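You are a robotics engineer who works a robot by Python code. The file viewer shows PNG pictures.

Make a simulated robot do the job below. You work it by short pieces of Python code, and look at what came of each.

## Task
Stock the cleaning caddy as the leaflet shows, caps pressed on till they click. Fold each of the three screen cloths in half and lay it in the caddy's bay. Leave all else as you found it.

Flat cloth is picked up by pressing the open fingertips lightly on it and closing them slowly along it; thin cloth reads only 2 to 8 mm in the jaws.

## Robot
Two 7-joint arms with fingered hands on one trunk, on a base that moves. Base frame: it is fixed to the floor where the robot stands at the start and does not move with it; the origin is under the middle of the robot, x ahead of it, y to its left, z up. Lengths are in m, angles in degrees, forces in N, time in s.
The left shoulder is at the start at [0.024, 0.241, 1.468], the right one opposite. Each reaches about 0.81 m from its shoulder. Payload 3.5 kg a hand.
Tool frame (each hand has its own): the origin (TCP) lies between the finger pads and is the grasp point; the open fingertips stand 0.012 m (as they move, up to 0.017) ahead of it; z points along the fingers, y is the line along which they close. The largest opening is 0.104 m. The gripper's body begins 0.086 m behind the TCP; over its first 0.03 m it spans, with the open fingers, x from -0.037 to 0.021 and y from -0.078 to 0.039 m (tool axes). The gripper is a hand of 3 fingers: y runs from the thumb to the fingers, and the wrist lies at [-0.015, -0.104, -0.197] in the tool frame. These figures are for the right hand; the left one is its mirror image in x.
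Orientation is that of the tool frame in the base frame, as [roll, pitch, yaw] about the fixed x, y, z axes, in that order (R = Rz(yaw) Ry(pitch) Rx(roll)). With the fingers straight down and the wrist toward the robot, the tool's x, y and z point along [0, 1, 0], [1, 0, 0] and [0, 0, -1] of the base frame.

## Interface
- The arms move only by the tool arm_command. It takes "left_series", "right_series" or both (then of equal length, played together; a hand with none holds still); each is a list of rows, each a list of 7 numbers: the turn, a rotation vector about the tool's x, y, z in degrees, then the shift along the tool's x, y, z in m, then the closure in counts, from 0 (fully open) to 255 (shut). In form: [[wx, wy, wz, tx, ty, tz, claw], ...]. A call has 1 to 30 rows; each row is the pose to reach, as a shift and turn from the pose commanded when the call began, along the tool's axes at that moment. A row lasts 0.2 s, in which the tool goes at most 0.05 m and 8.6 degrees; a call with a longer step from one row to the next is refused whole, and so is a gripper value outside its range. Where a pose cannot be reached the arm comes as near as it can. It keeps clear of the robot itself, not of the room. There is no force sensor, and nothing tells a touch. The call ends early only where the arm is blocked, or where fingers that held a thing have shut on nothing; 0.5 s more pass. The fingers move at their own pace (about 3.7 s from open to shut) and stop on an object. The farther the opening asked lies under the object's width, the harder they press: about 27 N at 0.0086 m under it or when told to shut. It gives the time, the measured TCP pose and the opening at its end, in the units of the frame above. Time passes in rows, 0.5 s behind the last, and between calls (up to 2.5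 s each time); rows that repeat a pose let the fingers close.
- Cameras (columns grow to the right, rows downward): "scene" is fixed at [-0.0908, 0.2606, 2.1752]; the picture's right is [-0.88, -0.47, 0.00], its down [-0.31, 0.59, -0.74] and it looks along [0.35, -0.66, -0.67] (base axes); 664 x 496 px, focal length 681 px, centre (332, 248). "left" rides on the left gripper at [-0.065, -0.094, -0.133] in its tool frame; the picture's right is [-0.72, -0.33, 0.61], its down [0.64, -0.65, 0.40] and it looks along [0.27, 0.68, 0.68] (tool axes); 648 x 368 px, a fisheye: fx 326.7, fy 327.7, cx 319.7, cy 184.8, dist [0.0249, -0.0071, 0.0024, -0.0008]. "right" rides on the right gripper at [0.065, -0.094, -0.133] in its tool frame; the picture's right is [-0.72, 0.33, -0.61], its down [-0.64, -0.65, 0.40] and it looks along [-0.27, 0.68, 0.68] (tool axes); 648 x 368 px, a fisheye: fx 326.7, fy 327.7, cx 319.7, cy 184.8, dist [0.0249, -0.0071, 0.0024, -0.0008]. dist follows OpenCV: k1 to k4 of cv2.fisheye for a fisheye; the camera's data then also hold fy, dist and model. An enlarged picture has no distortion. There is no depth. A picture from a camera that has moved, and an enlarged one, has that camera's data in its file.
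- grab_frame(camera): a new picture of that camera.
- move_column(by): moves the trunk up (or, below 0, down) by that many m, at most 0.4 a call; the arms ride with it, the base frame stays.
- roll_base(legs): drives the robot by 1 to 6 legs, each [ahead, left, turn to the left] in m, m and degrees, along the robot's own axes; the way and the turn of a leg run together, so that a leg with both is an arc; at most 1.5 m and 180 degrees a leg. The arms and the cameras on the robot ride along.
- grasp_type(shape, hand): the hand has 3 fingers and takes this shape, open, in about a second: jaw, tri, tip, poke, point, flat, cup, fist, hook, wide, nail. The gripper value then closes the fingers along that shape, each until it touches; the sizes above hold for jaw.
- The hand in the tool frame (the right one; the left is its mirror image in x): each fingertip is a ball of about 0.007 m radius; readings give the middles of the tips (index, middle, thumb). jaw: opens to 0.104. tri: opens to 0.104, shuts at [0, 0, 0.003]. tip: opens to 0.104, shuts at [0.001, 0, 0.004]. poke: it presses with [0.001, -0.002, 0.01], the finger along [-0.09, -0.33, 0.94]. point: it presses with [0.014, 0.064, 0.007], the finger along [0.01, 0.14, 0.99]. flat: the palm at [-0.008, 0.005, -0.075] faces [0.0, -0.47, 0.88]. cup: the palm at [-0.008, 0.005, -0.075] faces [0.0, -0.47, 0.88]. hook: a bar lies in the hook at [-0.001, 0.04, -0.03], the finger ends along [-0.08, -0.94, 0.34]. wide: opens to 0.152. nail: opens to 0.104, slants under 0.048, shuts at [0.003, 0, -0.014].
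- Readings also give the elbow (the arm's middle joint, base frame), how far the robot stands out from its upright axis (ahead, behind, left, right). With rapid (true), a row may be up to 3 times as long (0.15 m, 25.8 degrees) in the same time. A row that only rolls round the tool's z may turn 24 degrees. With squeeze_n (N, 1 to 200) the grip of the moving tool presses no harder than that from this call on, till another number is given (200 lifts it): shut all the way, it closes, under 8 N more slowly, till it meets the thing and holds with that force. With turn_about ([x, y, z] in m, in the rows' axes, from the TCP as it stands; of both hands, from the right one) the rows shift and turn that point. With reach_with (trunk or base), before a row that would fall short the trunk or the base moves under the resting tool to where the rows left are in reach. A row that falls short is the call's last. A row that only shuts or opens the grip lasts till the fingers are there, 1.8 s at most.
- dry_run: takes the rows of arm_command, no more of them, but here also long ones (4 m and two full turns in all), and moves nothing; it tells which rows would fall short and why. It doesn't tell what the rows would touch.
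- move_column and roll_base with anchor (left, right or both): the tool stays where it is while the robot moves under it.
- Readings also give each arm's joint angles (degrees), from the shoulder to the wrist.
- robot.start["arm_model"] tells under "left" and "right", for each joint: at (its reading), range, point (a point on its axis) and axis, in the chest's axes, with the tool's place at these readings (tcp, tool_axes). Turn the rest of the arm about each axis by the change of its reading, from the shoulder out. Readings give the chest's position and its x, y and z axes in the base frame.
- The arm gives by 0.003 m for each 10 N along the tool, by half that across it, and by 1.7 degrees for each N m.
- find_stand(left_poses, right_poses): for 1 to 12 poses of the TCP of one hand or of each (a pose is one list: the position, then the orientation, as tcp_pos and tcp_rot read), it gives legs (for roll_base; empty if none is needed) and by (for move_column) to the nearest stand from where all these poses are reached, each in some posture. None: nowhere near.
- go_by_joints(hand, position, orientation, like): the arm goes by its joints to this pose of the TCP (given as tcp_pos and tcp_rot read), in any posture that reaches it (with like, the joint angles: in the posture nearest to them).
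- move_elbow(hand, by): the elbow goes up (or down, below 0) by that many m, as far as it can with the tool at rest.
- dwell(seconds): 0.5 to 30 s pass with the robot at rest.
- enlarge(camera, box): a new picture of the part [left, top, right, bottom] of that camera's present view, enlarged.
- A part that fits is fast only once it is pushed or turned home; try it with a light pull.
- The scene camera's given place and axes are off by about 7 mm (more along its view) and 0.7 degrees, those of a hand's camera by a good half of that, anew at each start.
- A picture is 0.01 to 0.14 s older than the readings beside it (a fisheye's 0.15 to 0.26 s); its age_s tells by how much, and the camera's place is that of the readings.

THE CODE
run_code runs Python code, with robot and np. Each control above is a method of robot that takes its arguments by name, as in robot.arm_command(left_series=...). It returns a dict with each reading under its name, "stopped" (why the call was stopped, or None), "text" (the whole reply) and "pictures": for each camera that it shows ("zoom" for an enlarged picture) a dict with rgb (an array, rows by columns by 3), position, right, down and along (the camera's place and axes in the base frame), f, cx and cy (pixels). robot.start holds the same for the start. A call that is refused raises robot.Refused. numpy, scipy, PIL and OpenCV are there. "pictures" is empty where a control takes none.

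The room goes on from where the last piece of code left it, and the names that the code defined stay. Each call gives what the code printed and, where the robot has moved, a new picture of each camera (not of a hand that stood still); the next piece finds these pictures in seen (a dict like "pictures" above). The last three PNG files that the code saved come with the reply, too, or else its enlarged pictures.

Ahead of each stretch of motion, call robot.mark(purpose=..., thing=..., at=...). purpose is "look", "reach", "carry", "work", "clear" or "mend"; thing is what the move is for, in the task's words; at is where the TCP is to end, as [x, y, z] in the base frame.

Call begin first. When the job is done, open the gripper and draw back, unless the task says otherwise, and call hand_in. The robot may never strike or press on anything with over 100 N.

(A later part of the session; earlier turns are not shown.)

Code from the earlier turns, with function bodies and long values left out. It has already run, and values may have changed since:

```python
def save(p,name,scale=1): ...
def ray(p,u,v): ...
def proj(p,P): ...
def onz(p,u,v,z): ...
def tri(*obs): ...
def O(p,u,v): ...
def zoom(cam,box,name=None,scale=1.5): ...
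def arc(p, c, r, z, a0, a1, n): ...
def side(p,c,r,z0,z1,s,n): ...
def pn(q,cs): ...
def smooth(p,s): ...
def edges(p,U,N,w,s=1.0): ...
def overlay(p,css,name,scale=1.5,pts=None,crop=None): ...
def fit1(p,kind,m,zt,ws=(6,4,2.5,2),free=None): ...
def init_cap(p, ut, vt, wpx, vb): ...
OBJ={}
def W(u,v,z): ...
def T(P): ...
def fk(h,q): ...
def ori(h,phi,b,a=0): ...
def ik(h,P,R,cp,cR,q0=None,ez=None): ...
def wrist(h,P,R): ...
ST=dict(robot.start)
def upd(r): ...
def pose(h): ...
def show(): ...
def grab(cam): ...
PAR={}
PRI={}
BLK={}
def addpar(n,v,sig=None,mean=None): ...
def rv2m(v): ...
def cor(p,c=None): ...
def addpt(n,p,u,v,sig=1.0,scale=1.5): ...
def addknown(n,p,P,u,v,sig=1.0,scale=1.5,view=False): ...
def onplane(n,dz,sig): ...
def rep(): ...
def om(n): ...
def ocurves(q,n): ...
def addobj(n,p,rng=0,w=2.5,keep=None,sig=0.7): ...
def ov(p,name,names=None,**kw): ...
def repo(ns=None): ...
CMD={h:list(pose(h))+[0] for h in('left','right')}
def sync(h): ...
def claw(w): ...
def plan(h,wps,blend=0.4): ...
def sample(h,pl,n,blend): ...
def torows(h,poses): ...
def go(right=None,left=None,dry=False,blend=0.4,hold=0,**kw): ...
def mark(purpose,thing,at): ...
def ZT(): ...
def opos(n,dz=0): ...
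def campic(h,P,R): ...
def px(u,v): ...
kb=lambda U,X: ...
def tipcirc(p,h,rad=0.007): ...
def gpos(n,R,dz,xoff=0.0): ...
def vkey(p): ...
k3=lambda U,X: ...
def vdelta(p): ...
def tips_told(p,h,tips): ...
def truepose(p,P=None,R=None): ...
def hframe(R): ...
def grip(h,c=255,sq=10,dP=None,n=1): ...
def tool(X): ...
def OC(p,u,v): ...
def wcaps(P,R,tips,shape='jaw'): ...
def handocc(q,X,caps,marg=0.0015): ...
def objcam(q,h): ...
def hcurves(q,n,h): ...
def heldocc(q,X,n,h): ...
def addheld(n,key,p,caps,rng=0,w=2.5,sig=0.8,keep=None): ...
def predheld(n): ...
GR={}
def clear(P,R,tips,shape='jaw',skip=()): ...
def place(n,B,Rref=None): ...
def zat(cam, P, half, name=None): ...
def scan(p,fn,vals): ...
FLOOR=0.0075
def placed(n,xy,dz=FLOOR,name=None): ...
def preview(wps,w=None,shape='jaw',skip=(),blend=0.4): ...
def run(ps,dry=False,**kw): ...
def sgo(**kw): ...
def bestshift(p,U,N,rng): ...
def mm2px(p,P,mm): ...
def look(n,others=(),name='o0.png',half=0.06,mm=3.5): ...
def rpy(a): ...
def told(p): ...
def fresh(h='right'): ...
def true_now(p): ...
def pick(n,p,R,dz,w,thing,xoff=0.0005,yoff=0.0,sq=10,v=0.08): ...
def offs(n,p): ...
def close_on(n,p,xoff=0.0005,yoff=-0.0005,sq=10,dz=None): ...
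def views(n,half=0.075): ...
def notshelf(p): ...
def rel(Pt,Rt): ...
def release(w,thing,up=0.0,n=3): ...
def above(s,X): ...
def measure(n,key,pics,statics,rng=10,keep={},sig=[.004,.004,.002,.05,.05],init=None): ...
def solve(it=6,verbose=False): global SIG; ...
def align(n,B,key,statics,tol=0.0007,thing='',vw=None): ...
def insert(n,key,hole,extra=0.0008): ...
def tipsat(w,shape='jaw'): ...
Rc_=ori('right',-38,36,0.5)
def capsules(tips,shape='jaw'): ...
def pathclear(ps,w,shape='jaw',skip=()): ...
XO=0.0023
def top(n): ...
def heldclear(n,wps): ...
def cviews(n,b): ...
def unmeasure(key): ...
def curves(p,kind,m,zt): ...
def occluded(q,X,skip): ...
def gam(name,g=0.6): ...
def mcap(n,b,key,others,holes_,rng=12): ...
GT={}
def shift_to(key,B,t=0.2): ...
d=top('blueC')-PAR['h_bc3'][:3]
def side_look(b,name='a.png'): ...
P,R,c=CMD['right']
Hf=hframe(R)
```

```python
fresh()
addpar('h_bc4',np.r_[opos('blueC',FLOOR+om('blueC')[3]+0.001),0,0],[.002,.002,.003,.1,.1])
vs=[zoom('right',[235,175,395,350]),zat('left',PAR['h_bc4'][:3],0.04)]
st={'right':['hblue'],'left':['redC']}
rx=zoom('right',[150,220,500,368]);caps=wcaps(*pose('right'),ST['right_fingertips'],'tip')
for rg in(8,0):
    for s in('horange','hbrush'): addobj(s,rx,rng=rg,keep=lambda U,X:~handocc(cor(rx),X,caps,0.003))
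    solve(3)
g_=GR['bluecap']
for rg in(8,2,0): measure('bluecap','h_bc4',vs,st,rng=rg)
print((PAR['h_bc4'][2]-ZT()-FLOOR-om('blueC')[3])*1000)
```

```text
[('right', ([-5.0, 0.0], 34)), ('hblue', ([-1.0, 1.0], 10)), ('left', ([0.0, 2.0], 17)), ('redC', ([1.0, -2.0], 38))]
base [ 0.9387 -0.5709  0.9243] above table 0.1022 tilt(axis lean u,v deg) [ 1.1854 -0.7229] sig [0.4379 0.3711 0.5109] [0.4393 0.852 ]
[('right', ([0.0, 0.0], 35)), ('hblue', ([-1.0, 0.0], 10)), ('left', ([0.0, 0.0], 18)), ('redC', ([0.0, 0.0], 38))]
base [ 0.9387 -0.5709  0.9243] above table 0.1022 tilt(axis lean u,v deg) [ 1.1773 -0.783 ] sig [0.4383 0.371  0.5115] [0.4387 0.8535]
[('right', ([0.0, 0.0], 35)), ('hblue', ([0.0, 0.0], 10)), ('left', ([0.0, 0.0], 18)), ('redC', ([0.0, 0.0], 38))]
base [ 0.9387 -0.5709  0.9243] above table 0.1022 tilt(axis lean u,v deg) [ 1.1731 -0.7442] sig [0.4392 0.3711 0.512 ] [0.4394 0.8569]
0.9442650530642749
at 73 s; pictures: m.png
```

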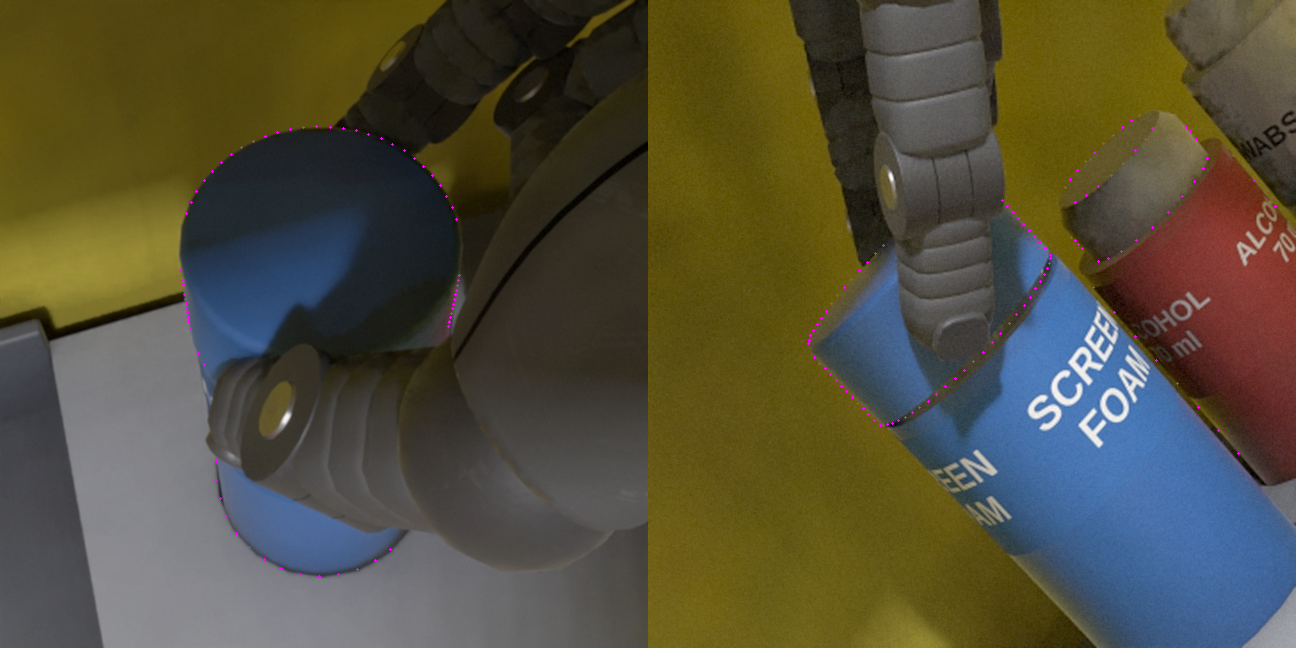

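```python
P,R,c=CMD['right'];Pn=P+Hf@np.array([-0.0005,0,0.0057])
mark('work','blue cap',opos('blueC',FLOOR+om('blueC')[3]+0.028))
run({'right':[(Pn,R,255),(Pn,R,claw(0.05)),(Pn,R,claw(0.05))]})
OBJ['bluecapC']=dict(kind='cap',dz=FLOOR+om('blueC')[3]+0.001);m=PAR['o_bluecap'].copy();m[:2]=PAR['o_blueC'][:2];addpar('o_bluecapC',m,[.001,.001,.0002,.0002])
def captop(b): return opos(b,FLOOR+om(b)[3]+0.018)
Hf=hframe(Rc_);PB=captop('blueC')+Hf@np.array([-0.003,0,0.0105])
wp=[dict(P=PB+[0,0,0.0065],R=Rc_,v=0.06)]
preview(wp,shape='tip')
go(right=wp,blend=0.2)
l=side_look('blueC','a.png')
grip('right',255,27)
print(ST['right_fingertips']);l=side_look('blueC','b.png')
```

```text
NOTE ["right joints allow a turn about the tool's z of: [70.0, -140.0]"]
right at [ 0.9378 -0.5749  0.9351] err mm [ 0.2 -0.2 -0.5] deg [ 0.19 -0.26 -0.11] open 0.0502 elb [ 0.602  -0.8273  1.047 ] chest z 1.2383 t 74.2
clearances {'wall': 11.7, 'blueC': 4.5, 'redC': 23.1, 'bluecapC': 1.2, 'shelf': 17.0}
NOTE ["right joints allow a turn about the tool's z of: [80.0, -150.0]"]
right at [ 0.9358 -0.574   0.9579] err mm [-0.6 -0.2 -0.5] deg [ 0.01  0.01 -0.15] open 0.05 elb [ 0.6082 -0.8284  1.055 ] chest z 1.2378 t 75.3
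NOTE ["right joints allow a turn about the tool's z of: [80.0, -150.0]"]
right at [ 0.936  -0.5741  0.9582] err mm [-0.4 -0.3 -0.2] deg [ 0.01  0.01 -0.15] open 0.0 elb [ 0.6082 -0.8284  1.055 ] chest z 1.2378 t 77.7
[[0.0025, 0.004, 0.0037], [-0.0088, -0.0025, -0.0468], [0.0, -0.0069, 0.0031]]
at 78 s; pictures: scene, right, a.png, b.png
```

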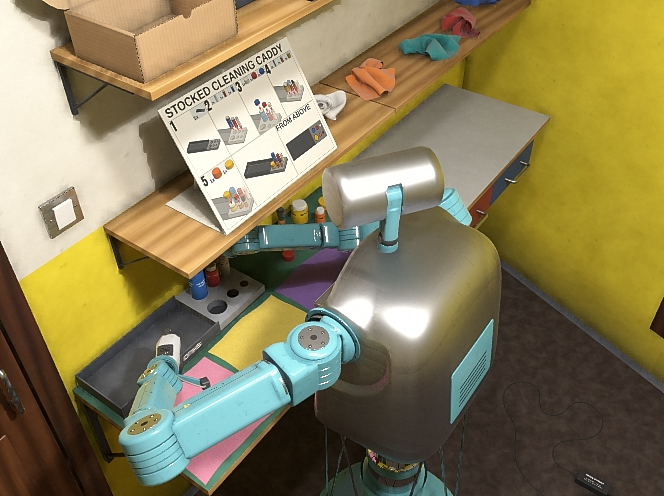

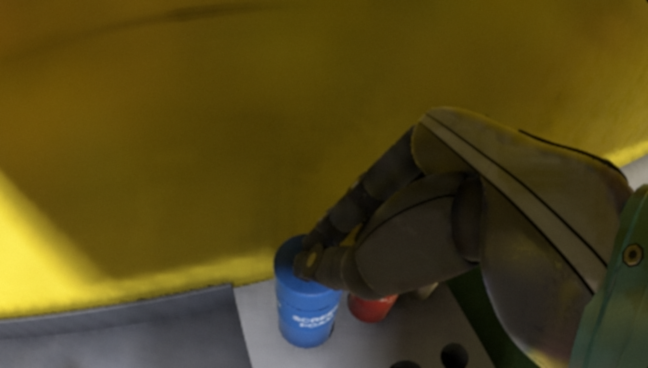

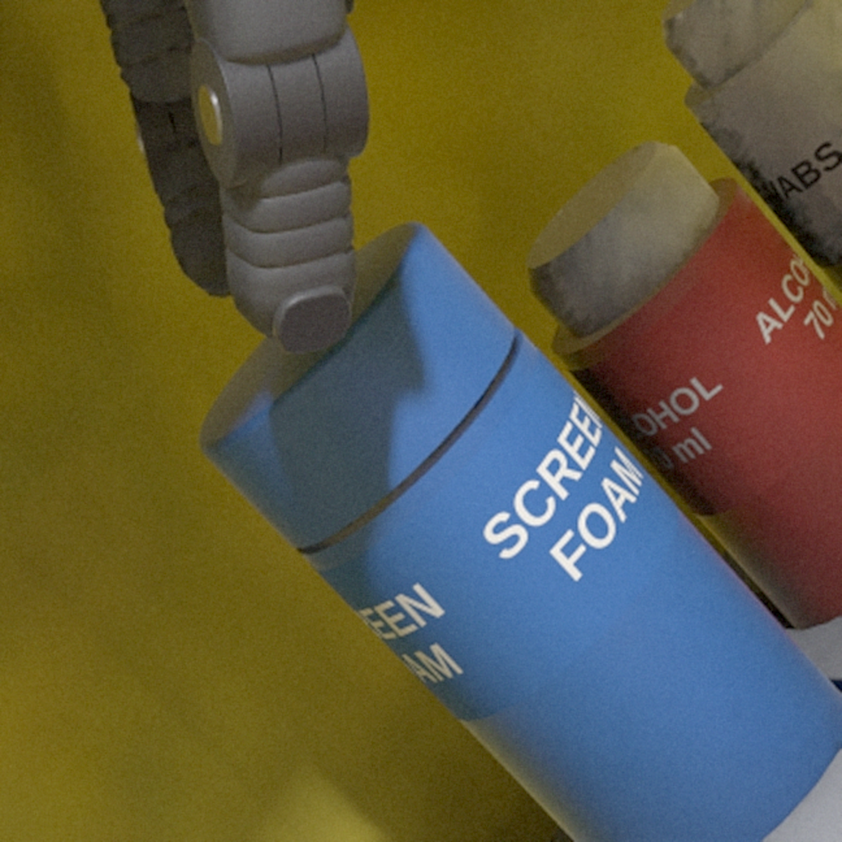

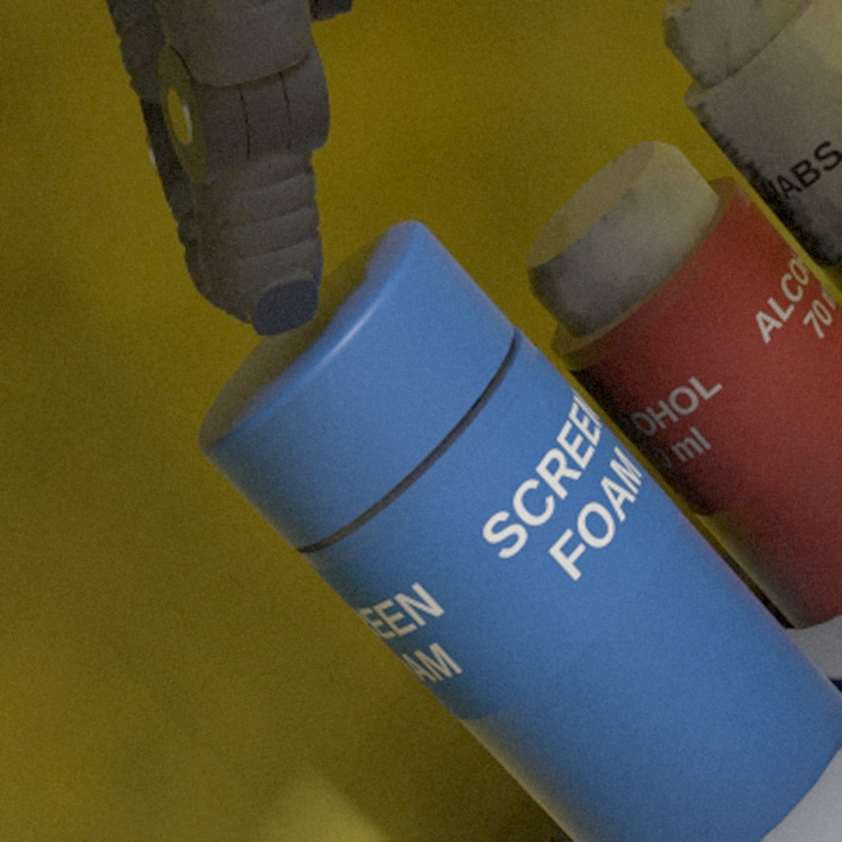

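```python
mark('work','blue cap',PB-[0,0,0.004])
go(right=[dict(P=PB+[0,0,0.001],v=0.03),dict(P=PB+Hf@np.array([0.0005,0,-0.012]),v=0.02)],blend=0.2)
print(ST['right_fingertips']);l=side_look('blueC','b.png')
```

```text
NOTE ["right joints allow a turn about the tool's z of: [80.0, -150.0]"]
right at [ 0.9359 -0.5727  0.9521] err mm [-0.8  0.8 12.2] deg [ 0.66 -0.79  0.17] open 0.0 elb [ 0.6043 -0.829   1.05  ] chest z 1.238 t 79.4
[[0.0021, 0.0019, 0.0025], [-0.0085, -0.0018, -0.0588], [0.0015, -0.0054, 0.001]]
at 79 s; pictures: scene, right, b.png
```

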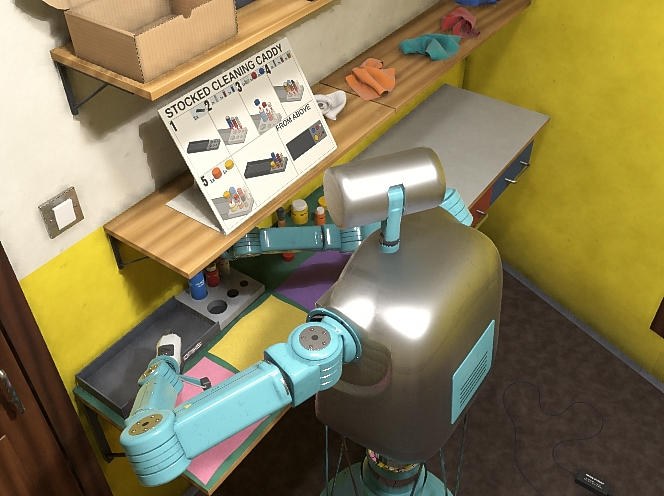

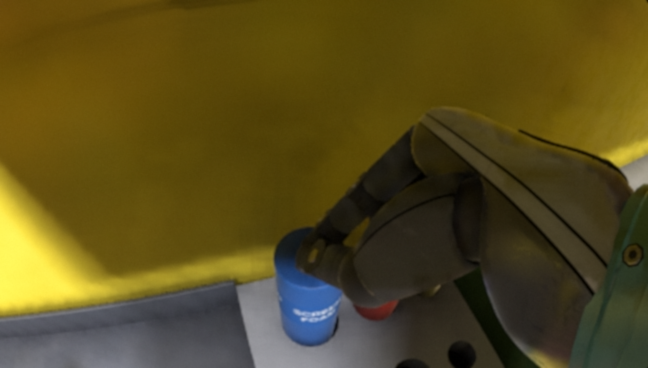

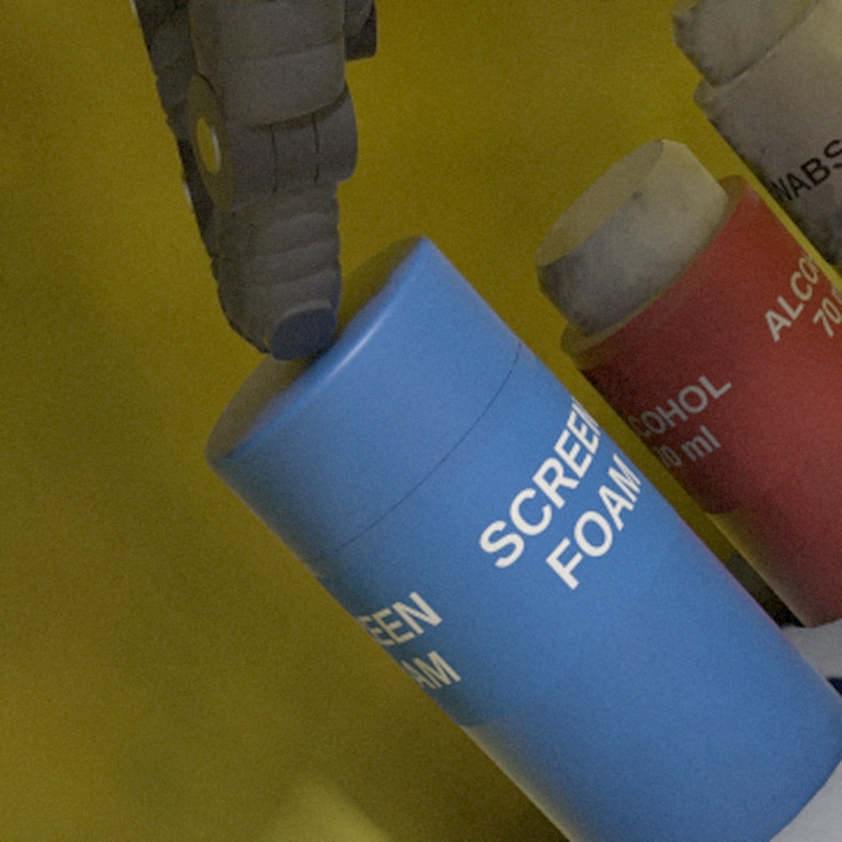

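```python
mark('clear','blue cap',PB+[0,0,0.006])
go(right=[dict(P=PB+[0,0,0.006],v=0.05)],blend=0.2)
l=side_look('blueC','b.png')
```

```text
NOTE ["right joints allow a turn about the tool's z of: [80.0, -150.0]"]
right at [ 0.9367 -0.5735  0.958 ] err mm [0.3 0.4 0.1] deg [0.14 0.01 0.11] open 0.0 elb [ 0.6071 -0.8276  1.053 ] chest z 1.2377 t 80.5
at 81 s; pictures: scene, right, b.png
```

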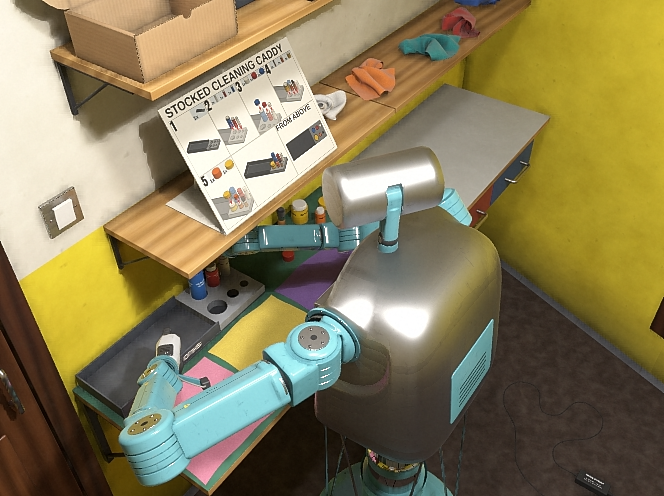

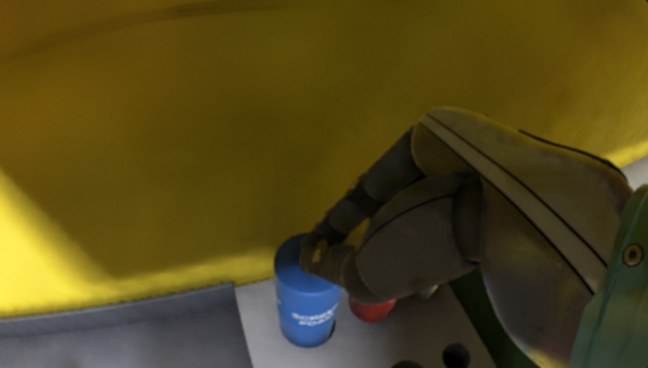

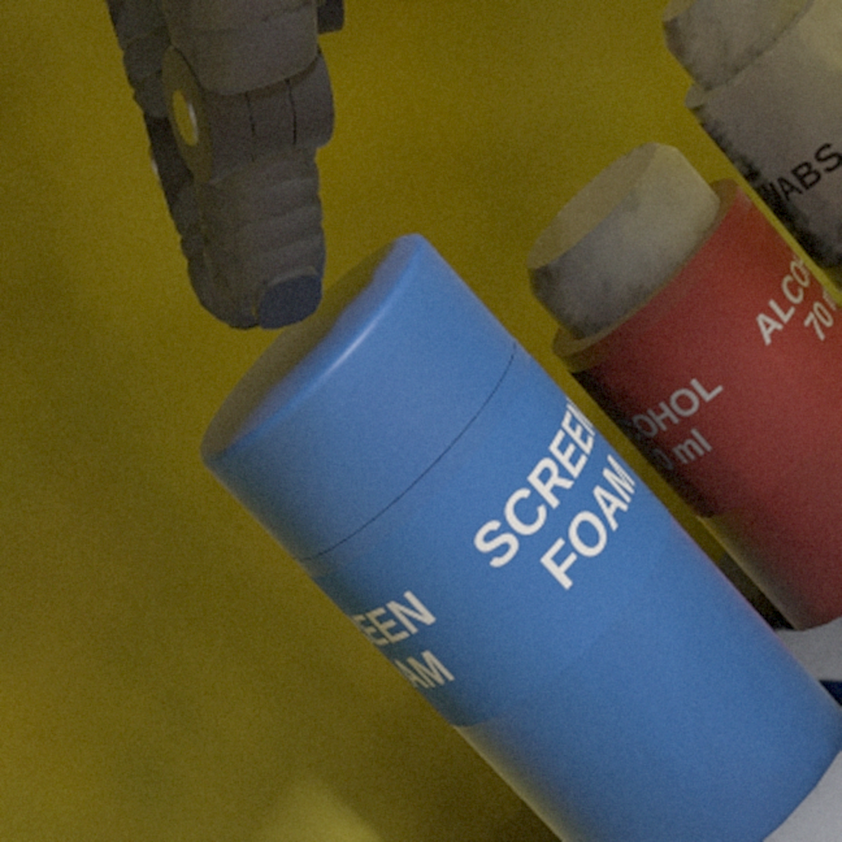

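```python
OBJ['bluecapC']['dz']=FLOOR+om('blueC')[3]
PRI['o_blueC'][1][:2]=0.002
for key in [k_ for k_ in BLK if k_[0]=='ob' and k_[1]=='blueC']: del BLK[key]
G=opos('redcap',0.014)-hframe(Rc_)@np.array([XO,0,0])
wp=[dict(P=W(0.885,-0.64,0.955),c=claw(0.012),v=0.16),dict(P=W(0.835,-0.80,0.93),c=claw(0.036),v=0.2),dict(P=G-0.05*Rc_[:,2],c=claw(0.05),v=0.18),dict(P=G,v=0.08)]
preview(wp,shape='tip')
mark('reach','red cap',G)
sgo(right=wp);fresh()
p14,_=look('redcap',['bluecapC'][:0]+['brush','whiteC'],half=0.05,mm=3)
o,Hf=offs('redcap',p14)
```

```text
clearances {'wall': 32.7, 'blueC': 10.8, 'redC': 26.5, 'bluecapC': 3.8, 'shelf': 17.6, 'whiteC': 35.7, 'redcap': 5.8, 'table': 2.3}
NOTE ["right joints allow a turn about the tool's z of: [160.0, -150.0]"]
right at [ 0.8538 -0.8536  0.8354] err mm [-0.2 -0.2 -0.7] deg [0.14 0.01 0.11] open 0.05 elb [ 0.4619 -1.0378  1.047 ] chest z 1.238 t 83.8
[(array([-5.,  3.]), 52), (array([-4.,  6.]), 36), (array([6., 8.]), 35)]
view delta [-0.6805 -0.2997  1.531 ] [-0.0132 -0.0114 -0.0819]
redcap [ 0.8554 -0.8516] [0.0176 0.018 ] [0.3838 0.3509]
obj base rel TCP (x,y,z) mm [  3.2913   0.1428 -15.0936]
at 84 s; pictures: scene, right, o0.png
```

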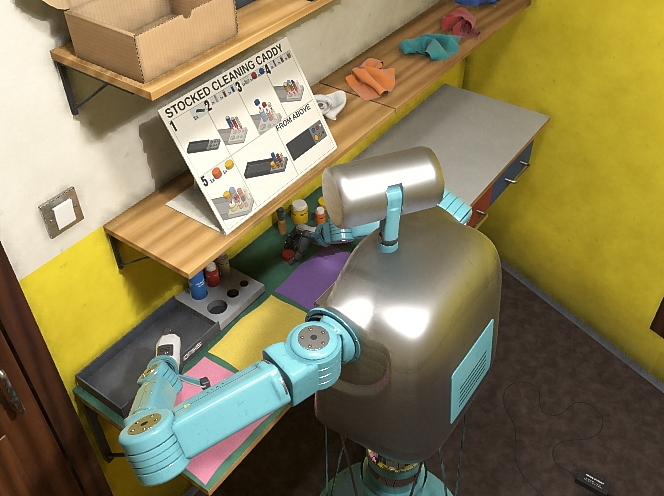

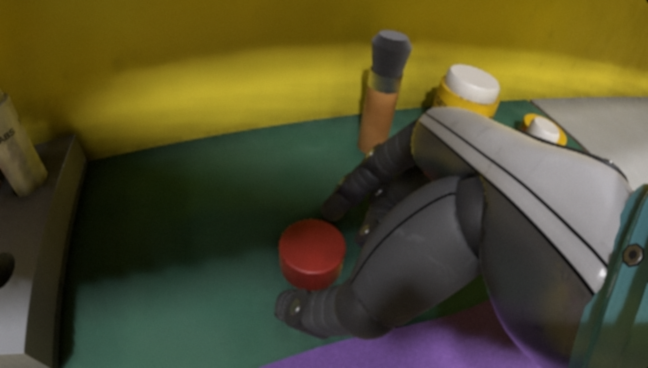

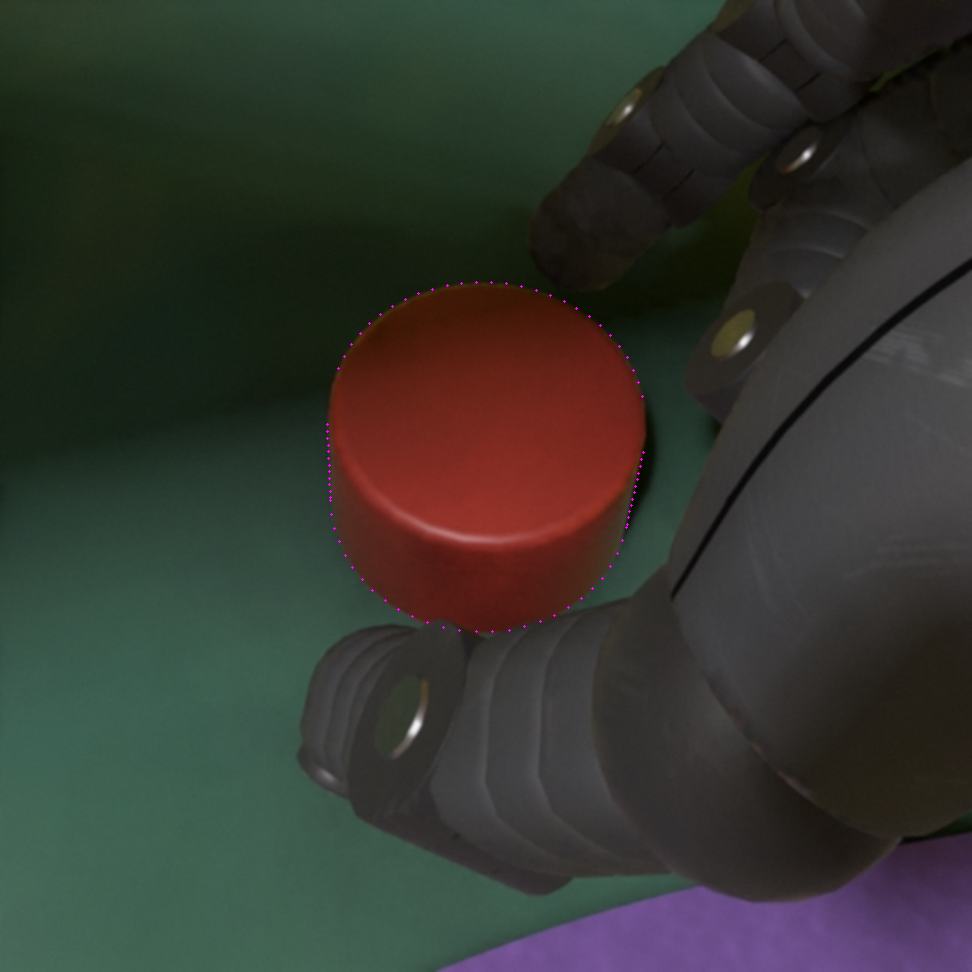

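```python
mark('reach','red cap',G)
close_on('redcap',p14,xoff=0.0023,yoff=-0.0005,sq=9,dz=0.0135)
fresh();GT.pop('redcap',None)
P0=CMD['right'][0].copy()
Pt,Rt=place('redcap',top('redC')+[0,0,0.005]);Pc,Rc=rel(Pt,Rt)
wp=[dict(P=P0+W(0,0,0.03),v=0.12),dict(P=W(0.87,-0.76,Pc[2]-0.01),v=0.18),dict(P=W(0.89,-0.665,Pc[2]+0.004),v=0.18),dict(P=Pc+W(-0.016,-0.008,0.003),v=0.15),dict(P=Pc,v=0.07)]
preview(wp,0.032,'tip');heldclear('redcap',wp)
mark('carry','red cap',Pt-[0,0,0.016])
sgo(right=wp)
vs=mcap('redcap','redC','h_rc1',['whiteC'],['horange','hbrush','hyellow'],rng=16)
```

```text
obj base rel TCP (x,y,z) mm [  3.2913   0.1428 -15.0936]
NOTE ["right joints allow a turn about the tool's z of: [160.0, -150.0]"]
right at [ 0.8549 -0.8529  0.834 ] err mm [-0.2  0.1 -0.5] deg [0.14 0.01 0.11] open 0.0321 elb [ 0.4626 -1.0357  1.046 ] chest z 1.238 t 85.7
[[0.0016, 0.0212, 0.0026], [-0.0097, -0.0038, -0.0519], [-0.0001, -0.0228, 0.0026]]
clearances {'table': 4.1, 'shelf': 32.7, 'whiteC': 8.3, 'redC': 9.4, 'bluecapC': 15.3, 'wall': 19.0, 'blueC': 18.6}
held clearances {'whiteC': 9.0, 'redC': 5.3, 'blueC': 16.7, 'bluecapC': 16.6}
NOTE ["right joints allow a turn about the tool's z of: [100.0, -150.0]"]
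right at [ 0.9376 -0.6288  0.9392] err mm [ 0.   0.  -0.2] deg [0.06 0.07 0.11] open 0.03 elb [ 0.5931 -0.8719  1.042 ] chest z 1.2376 t 88.5
[('right', ([0.0, 0.0], 47)), ('hred', ([0.0, 0.0], 14)), ('left', ([0.0, 0.0], 51)), ('redC', ([0.0, 0.0], 34)), ('whiteC', ([0.0, 0.0], 43))]
base [ 0.9373 -0.6286  0.9273] above table 0.1053 tilt(axis lean u,v deg) [-2.0258  1.4765] sig [0.3842 0.3672 0.4257] [0.3129 0.3127]
off from neck top mm [-1.4335 -1.9058  6.8223] above shoulder 18.84 view [-0.7702 -0.0652 -0.3579]
at 89 s; pictures: scene, right, m.png
```

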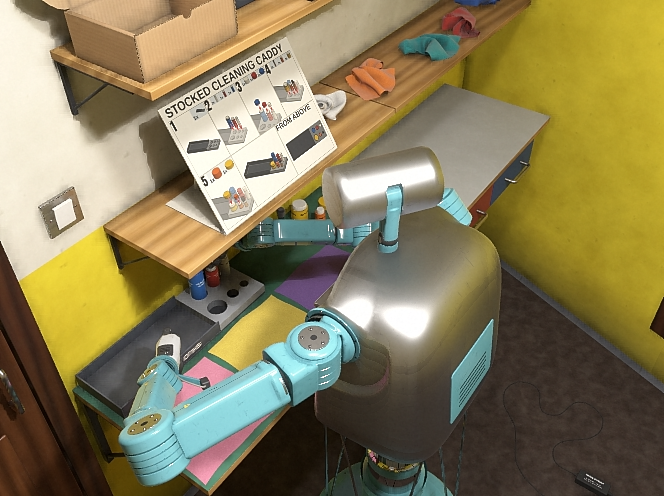

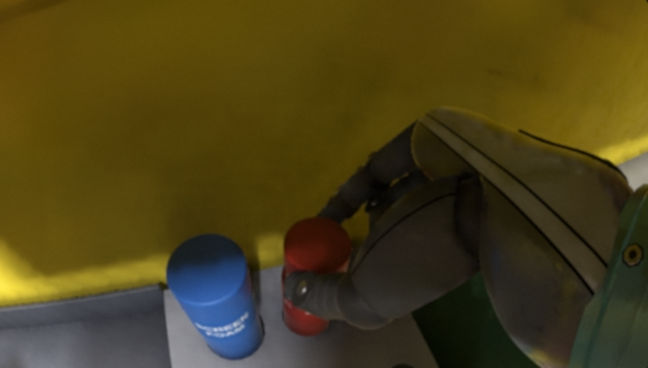

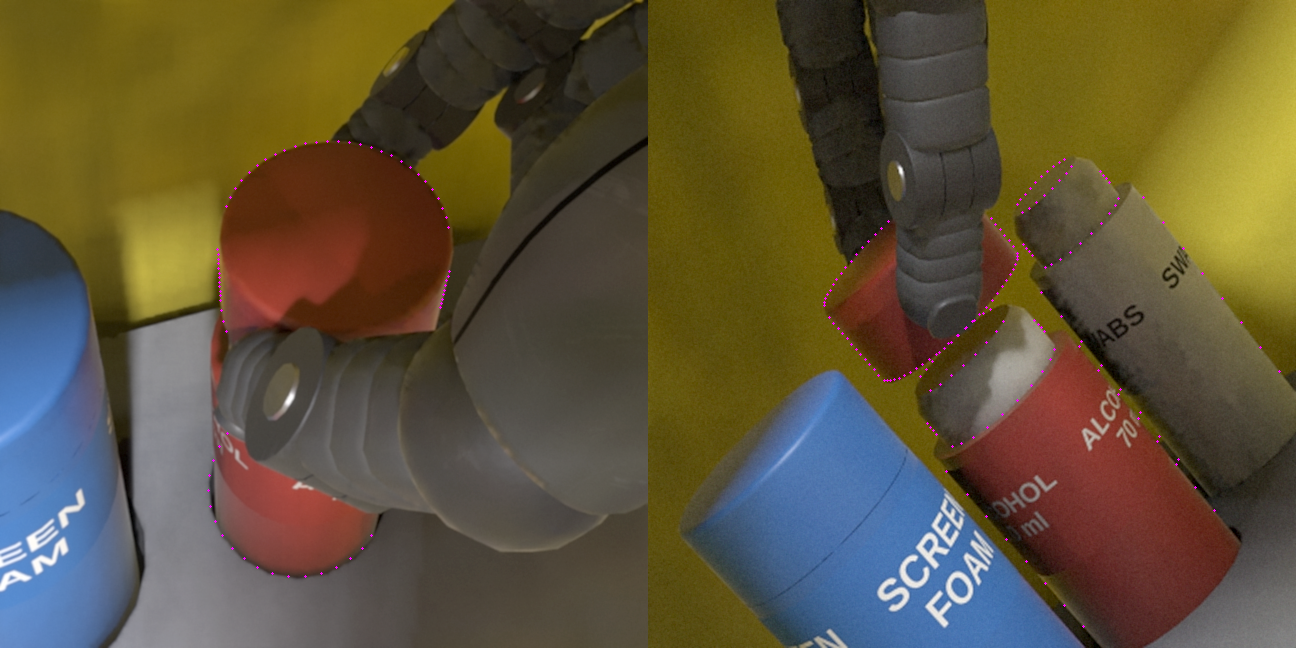

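```python
Pt,Rt=place('redcap',top('redC')+[0,0,0.0012]);Pc,Rc=rel(Pt,Rt)
print(clear(Pt-[0,0,0.012],Rt,tipsat(0.044,'tip'),'tip'))
go(right=[dict(P=Pc,R=Rc,t=0.4)],blend=0.2)
vs=mcap('redcap','redC','h_rc2',['whiteC'],['horange','hbrush','hyellow'])
```

```text
{'wall': 11.9, 'blueC': 11.9, 'redC': 5.2, 'whiteC': 9.7, 'bluecapC': 11.8}
NOTE ["right joints allow a turn about the tool's z of: [90.0, -140.0]"]
right at [ 0.9398 -0.6271  0.9333] err mm [ 0.4  0.2 -0.4] deg [ 0.38 -0.18  0.13] open 0.03 elb [ 0.5937 -0.8688  1.042 ] chest z 1.2375 t 89.5
[('right', ([0.0, 0.0], 49)), ('hred', ([0.0, 0.0], 9)), ('left', ([0.0, 0.0], 38)), ('redC', ([0.0, 0.0], 26)), ('whiteC', ([0.0, 0.0], 41))]
base [ 0.9399 -0.6264  0.9222] above table 0.1002 tilt(axis lean u,v deg) [-1.067  -0.0858] sig [0.3824 0.3602 0.4212] [0.3177 0.3257]
off from neck top mm [1.1379 0.2523 1.7034] above shoulder 13.73 view [-0.456   0.0142  0.5146]
at 90 s; pictures: scene, right, m.png
```

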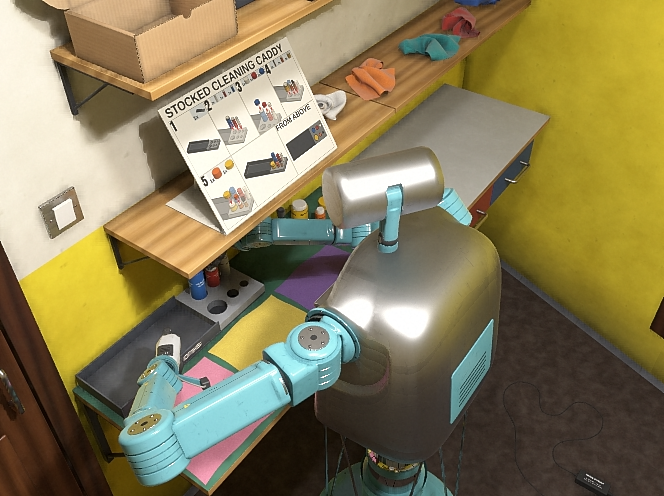

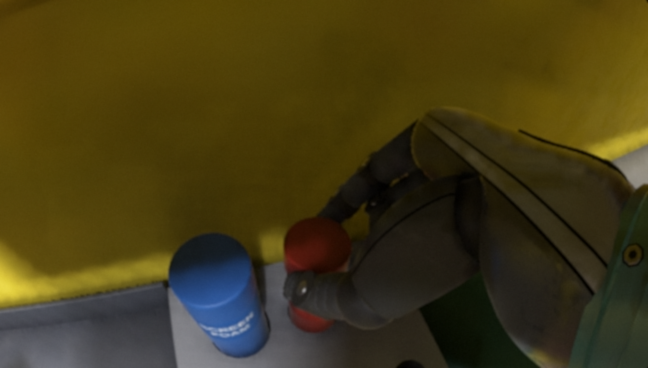

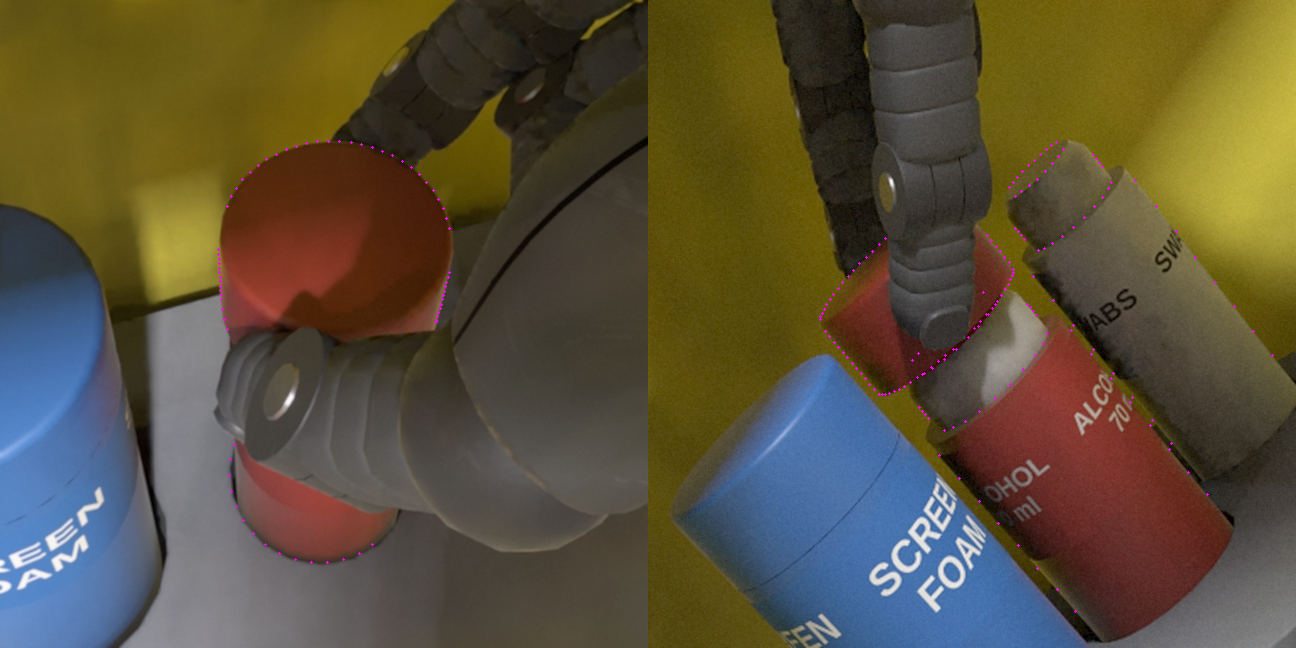

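```python
def seton(n,b,key,thing):
    P,R,c=CMD['right'];d=opos(b,FLOOR+om(b)[3]+0.0005)-PAR[key][:3]
    mark('carry',thing,P+d)
    go(right=[dict(P=P+[d[0],d[1],-0.001],t=0.2),dict(P=P+d,v=0.025)],blend=0.2)
    l=side_look(b)
    OBJ[n+'C']=dict(kind='cap',dz=FLOOR+om(b)[3]+0.0012);m=PAR['o_'+n].copy();m[:2]=PAR['o_'+b][:2];addpar('o_'+n+'C',m,[.001,.001,.0002,.0002])
seton('redcap','redC','h_rc2','red cap')
```

```text
NOTE ["right joints allow a turn about the tool's z of: [90.0, -140.0]"]
right at [ 0.9383 -0.627   0.9217] err mm [-0.   0.5  1.2] deg [ 0.33 -0.25  0.07] open 0.03 elb [ 0.5896 -0.8684  1.038 ] chest z 1.2376 t 90.7
at 91 s; pictures: scene, right, a.png
```

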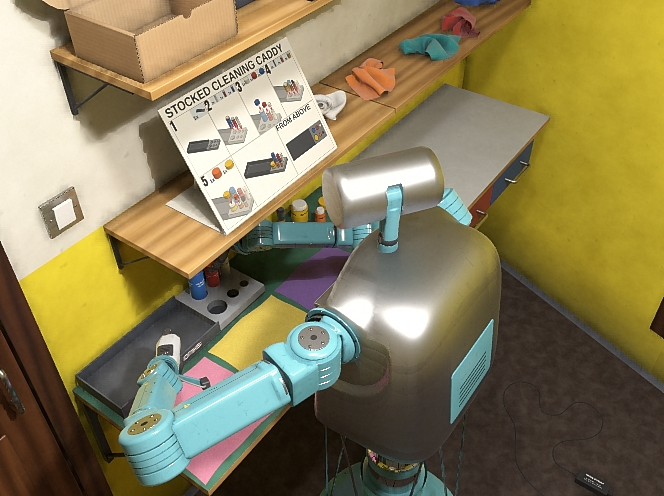

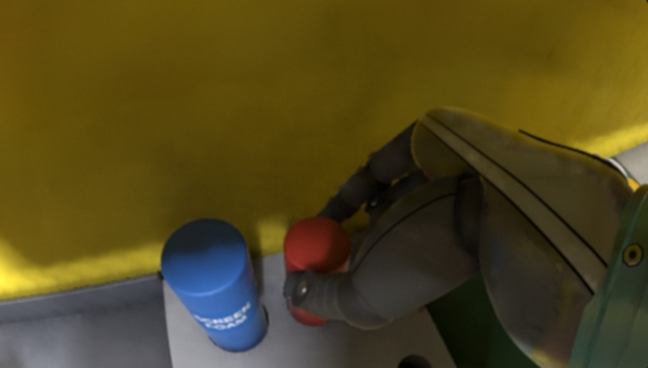

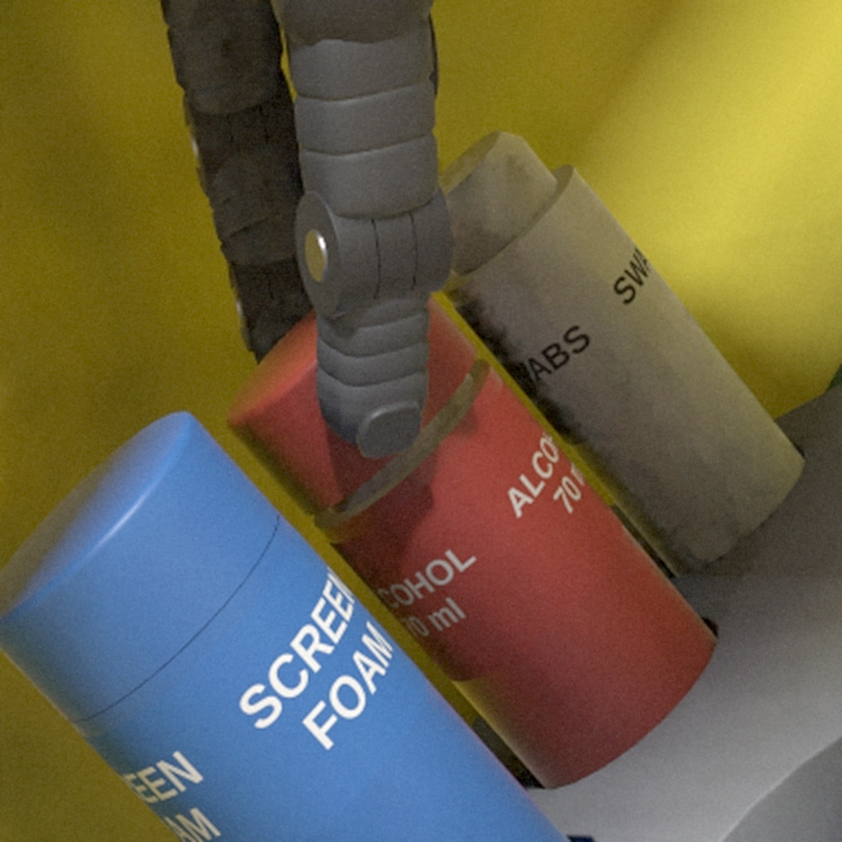

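```python
release(0.044,'red cap',0.0015,n=2)
G=opos('whitecap',0.0135)-hframe(Rc_)@np.array([XO,0,0])
P,R,_=CMD['right']
wp=[dict(P=P-0.035*R[:,2],v=0.1),dict(P=W(0.87,-0.68,0.952),v=0.18),dict(P=W(0.79,-0.88,0.93),R=Rc_,v=0.22),dict(P=G-0.06*Rc_[:,2],c=claw(0.042),v=0.22),dict(P=G,v=0.08)]
preview(wp,shape='tip')
mark('reach','white cap',G)
sgo(right=wp);fresh()
p15,_=look('whitecap',['yelcap','orange'],half=0.05,mm=3)
o,Hf=offs('whitecap',p15)
```

```text
NOTE ["right joints allow a turn about the tool's z of: [90.0, -140.0]"]
right at [ 0.9382 -0.6275  0.9212] err mm [-0.2 -0.  -0.8] deg [ 0.3  -0.12  0.03] open 0.0378 elb [ 0.5896 -0.8684  1.0369] chest z 1.2375 t 91.6
clearances {'wall': 14.3, 'blueC': 14.3, 'redC': 6.2, 'whiteC': 7.9, 'bluecapC': 14.2, 'redcapC': 2.7, 'shelf': 19.6, 'whitecap': 5.9, 'table': 1.8}
NOTE ["right joints allow a turn about the tool's z of: [0.0, -50.0]"]
right at [ 0.7701 -1.1246  0.8353] err mm [ 0.9 -0.3 -0.2] deg [ 0.12 -0.18 -0.01] open 0.0432 elb [ 0.4284 -1.1152  1.195 ] chest z 1.238 t 98.8
[(array([ 9., -1.]), 55), (array([9., 0.]), 80), (array([ 7., -1.]), 71)]
view delta [-0.272   1.1195  0.0681] [ 0.0327 -0.0742  0.2164]
whitecap [ 0.7708 -1.1226] [0.0135 0.0185] [0.455 0.434]
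obj base rel TCP (x,y,z) mm [  0.4227   0.0998 -13.641 ]
at 99 s; pictures: scene, right, o0.png
```

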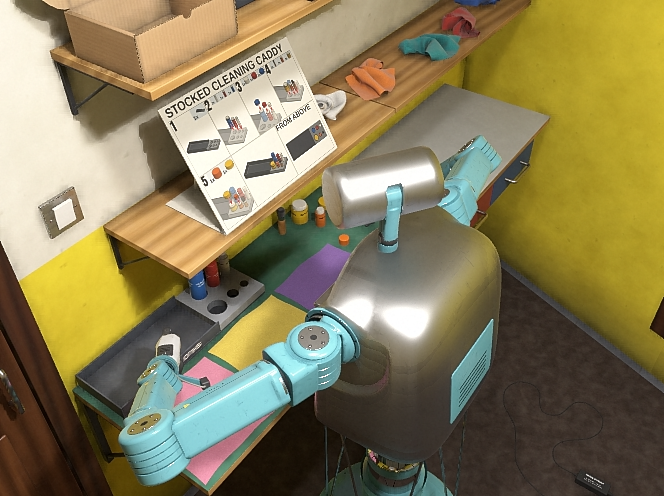

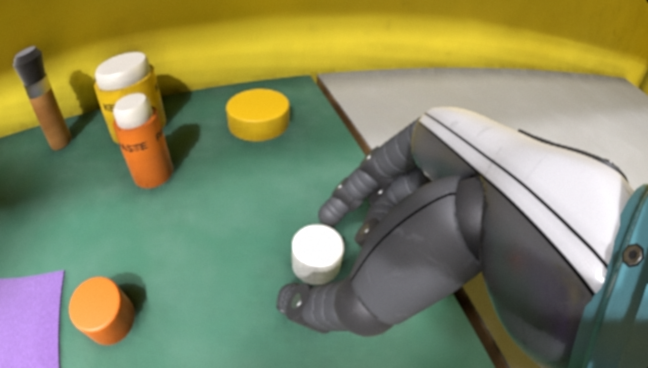

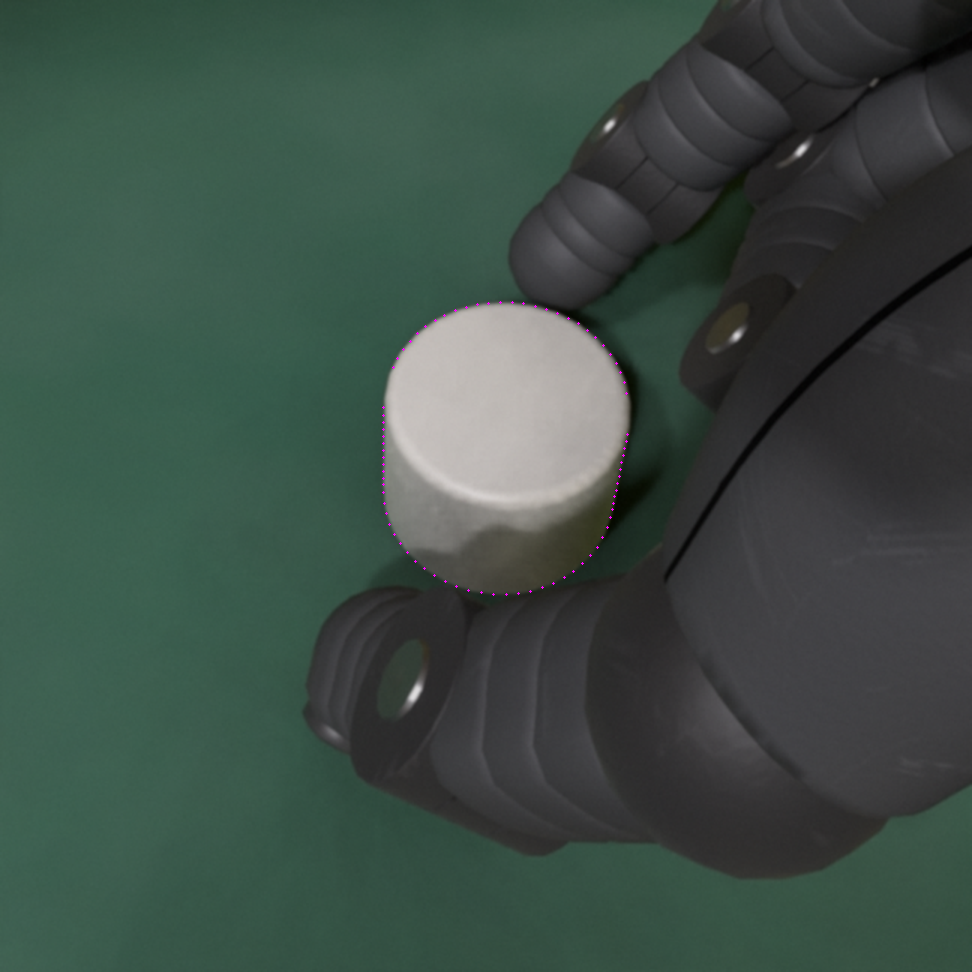

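```python
mark('reach','white cap',G)
close_on('whitecap',p15,xoff=0.0023,yoff=-0.0005,sq=8,dz=0.0135)
fresh();show()
def sim(wps,q0=None):
    pl=plan('right',wps);nn=int(np.ceil((pl[0][-1]+0.4)/0.2));ps=sample('right',pl,nn,0.4)
    q=np.array(ST['right_joint angles'] if q0 is None else q0,float);cp=np.array(ST['chest position']);cR=np.array(ST['chest axes']).T
    for P,R,c in ps[::2]+[ps[-1]]:
        q,e,pt=ik('right',P,R,cp,cR,q);print(T(P),np.round(q),round(e,2),T(pt[3]))
P0=CMD['right'][0].copy()
Pt,Rt=place('whitecap',top('whiteC')+[0,0,0.004]);Pc,Rc=rel(Pt,Rt)
wp=[dict(P=P0+W(0,0,0.04),v=0.12),dict(P=W(0.785,-0.95,0.91),v=0.2),dict(P=W(0.84,-0.75,Pc[2]),v=0.2)]
sim(wp);print(go(right=wp,dry=True)['text'])
```

```text
obj base rel TCP (x,y,z) mm [  0.4227   0.0998 -13.641 ]
NOTE ["right joints allow a turn about the tool's z of: [0.0, -50.0]"]
right at [ 0.7694 -1.1263  0.835 ] err mm [ 0.9 -0.2 -0.4] deg [ 0.17 -0.11  0.05] open 0.023 elb [ 0.4284 -1.1152  1.195 ] chest z 1.2379 t 100.8
[[-0.0003, 0.0182, 0.0034], [-0.0077, -0.0033, -0.0532], [0.0003, -0.0191, 0.0027]]
left T [ 0.7603 -0.3307  0.9349] rot [158.0, 0.1, 40.0] open 0.1037 q [97.4, 74.5, -124.5, 116.7, 15.6, -3.3, 60.2] elb [ 0.4571 -0.0549  1.222 ]
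right T [ 0.7696 -1.126   0.8351] rot [179.4286 -36.1516  44.3663] open 0.023 q [70.7, 81.4, -115.5, 77.7, 74.6, 11.1, 70.4] elb [ 0.4284 -1.1152  1.195 ]
t 100.8 base [0.2233, -0.6158, -6.9] chest [ 0.3413 -0.5813  1.2379] [0.52, 0.24, 0.6, 0.63]
[ 0.7686 -1.1261  0.8417] [  72.   83. -115.   79.   74.   10.   70.] 0.0 [ 0.4233 -1.1164  1.1984]
[ 0.77   -1.1106  0.8746] [  85.   88. -122.   88.  109.    3.   33.] 0.0 [ 0.4032 -1.1212  1.2138]
[ 0.7764 -1.0424  0.8918] [ 111.   87. -147.  102.  164.   15.  -21.] 0.72 [ 0.4068 -1.1211  1.2206]
[ 0.7839 -0.9681  0.9064] [ 109.   81. -147.  113.  164.   29.  -18.] 1.62 [ 0.435  -1.116   1.2262]
[ 0.8001 -0.895   0.9192] [ 107.   70. -147.  119.  164.   43.  -10.] 2.56 [ 0.4904 -1.0973  1.2349]
[ 0.8201 -0.8225  0.9312] [ 106.   57. -147.  120.  164.   51.   -1.] 4.0 [ 0.5493 -1.0619  1.2428]
[ 0.8372 -0.7601  0.9416] [ 106.   46. -147.  118.  164.   54.    7.] 5.59 [ 0.5914 -1.0224  1.2495]
[ 0.84   -0.75    0.9433] [ 106.   44. -147.  117.  164.   55.    8.] 5.86 [ 0.5973 -1.0155  1.2506]
every row is in reach
right fingertips at the last pose, as now bent (base frame): [[0.742, -0.871, 0.94], [0.698, -0.883, 0.981], [0.716, -0.845, 0.941]]
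at 101 s; pictures: scene, right
```

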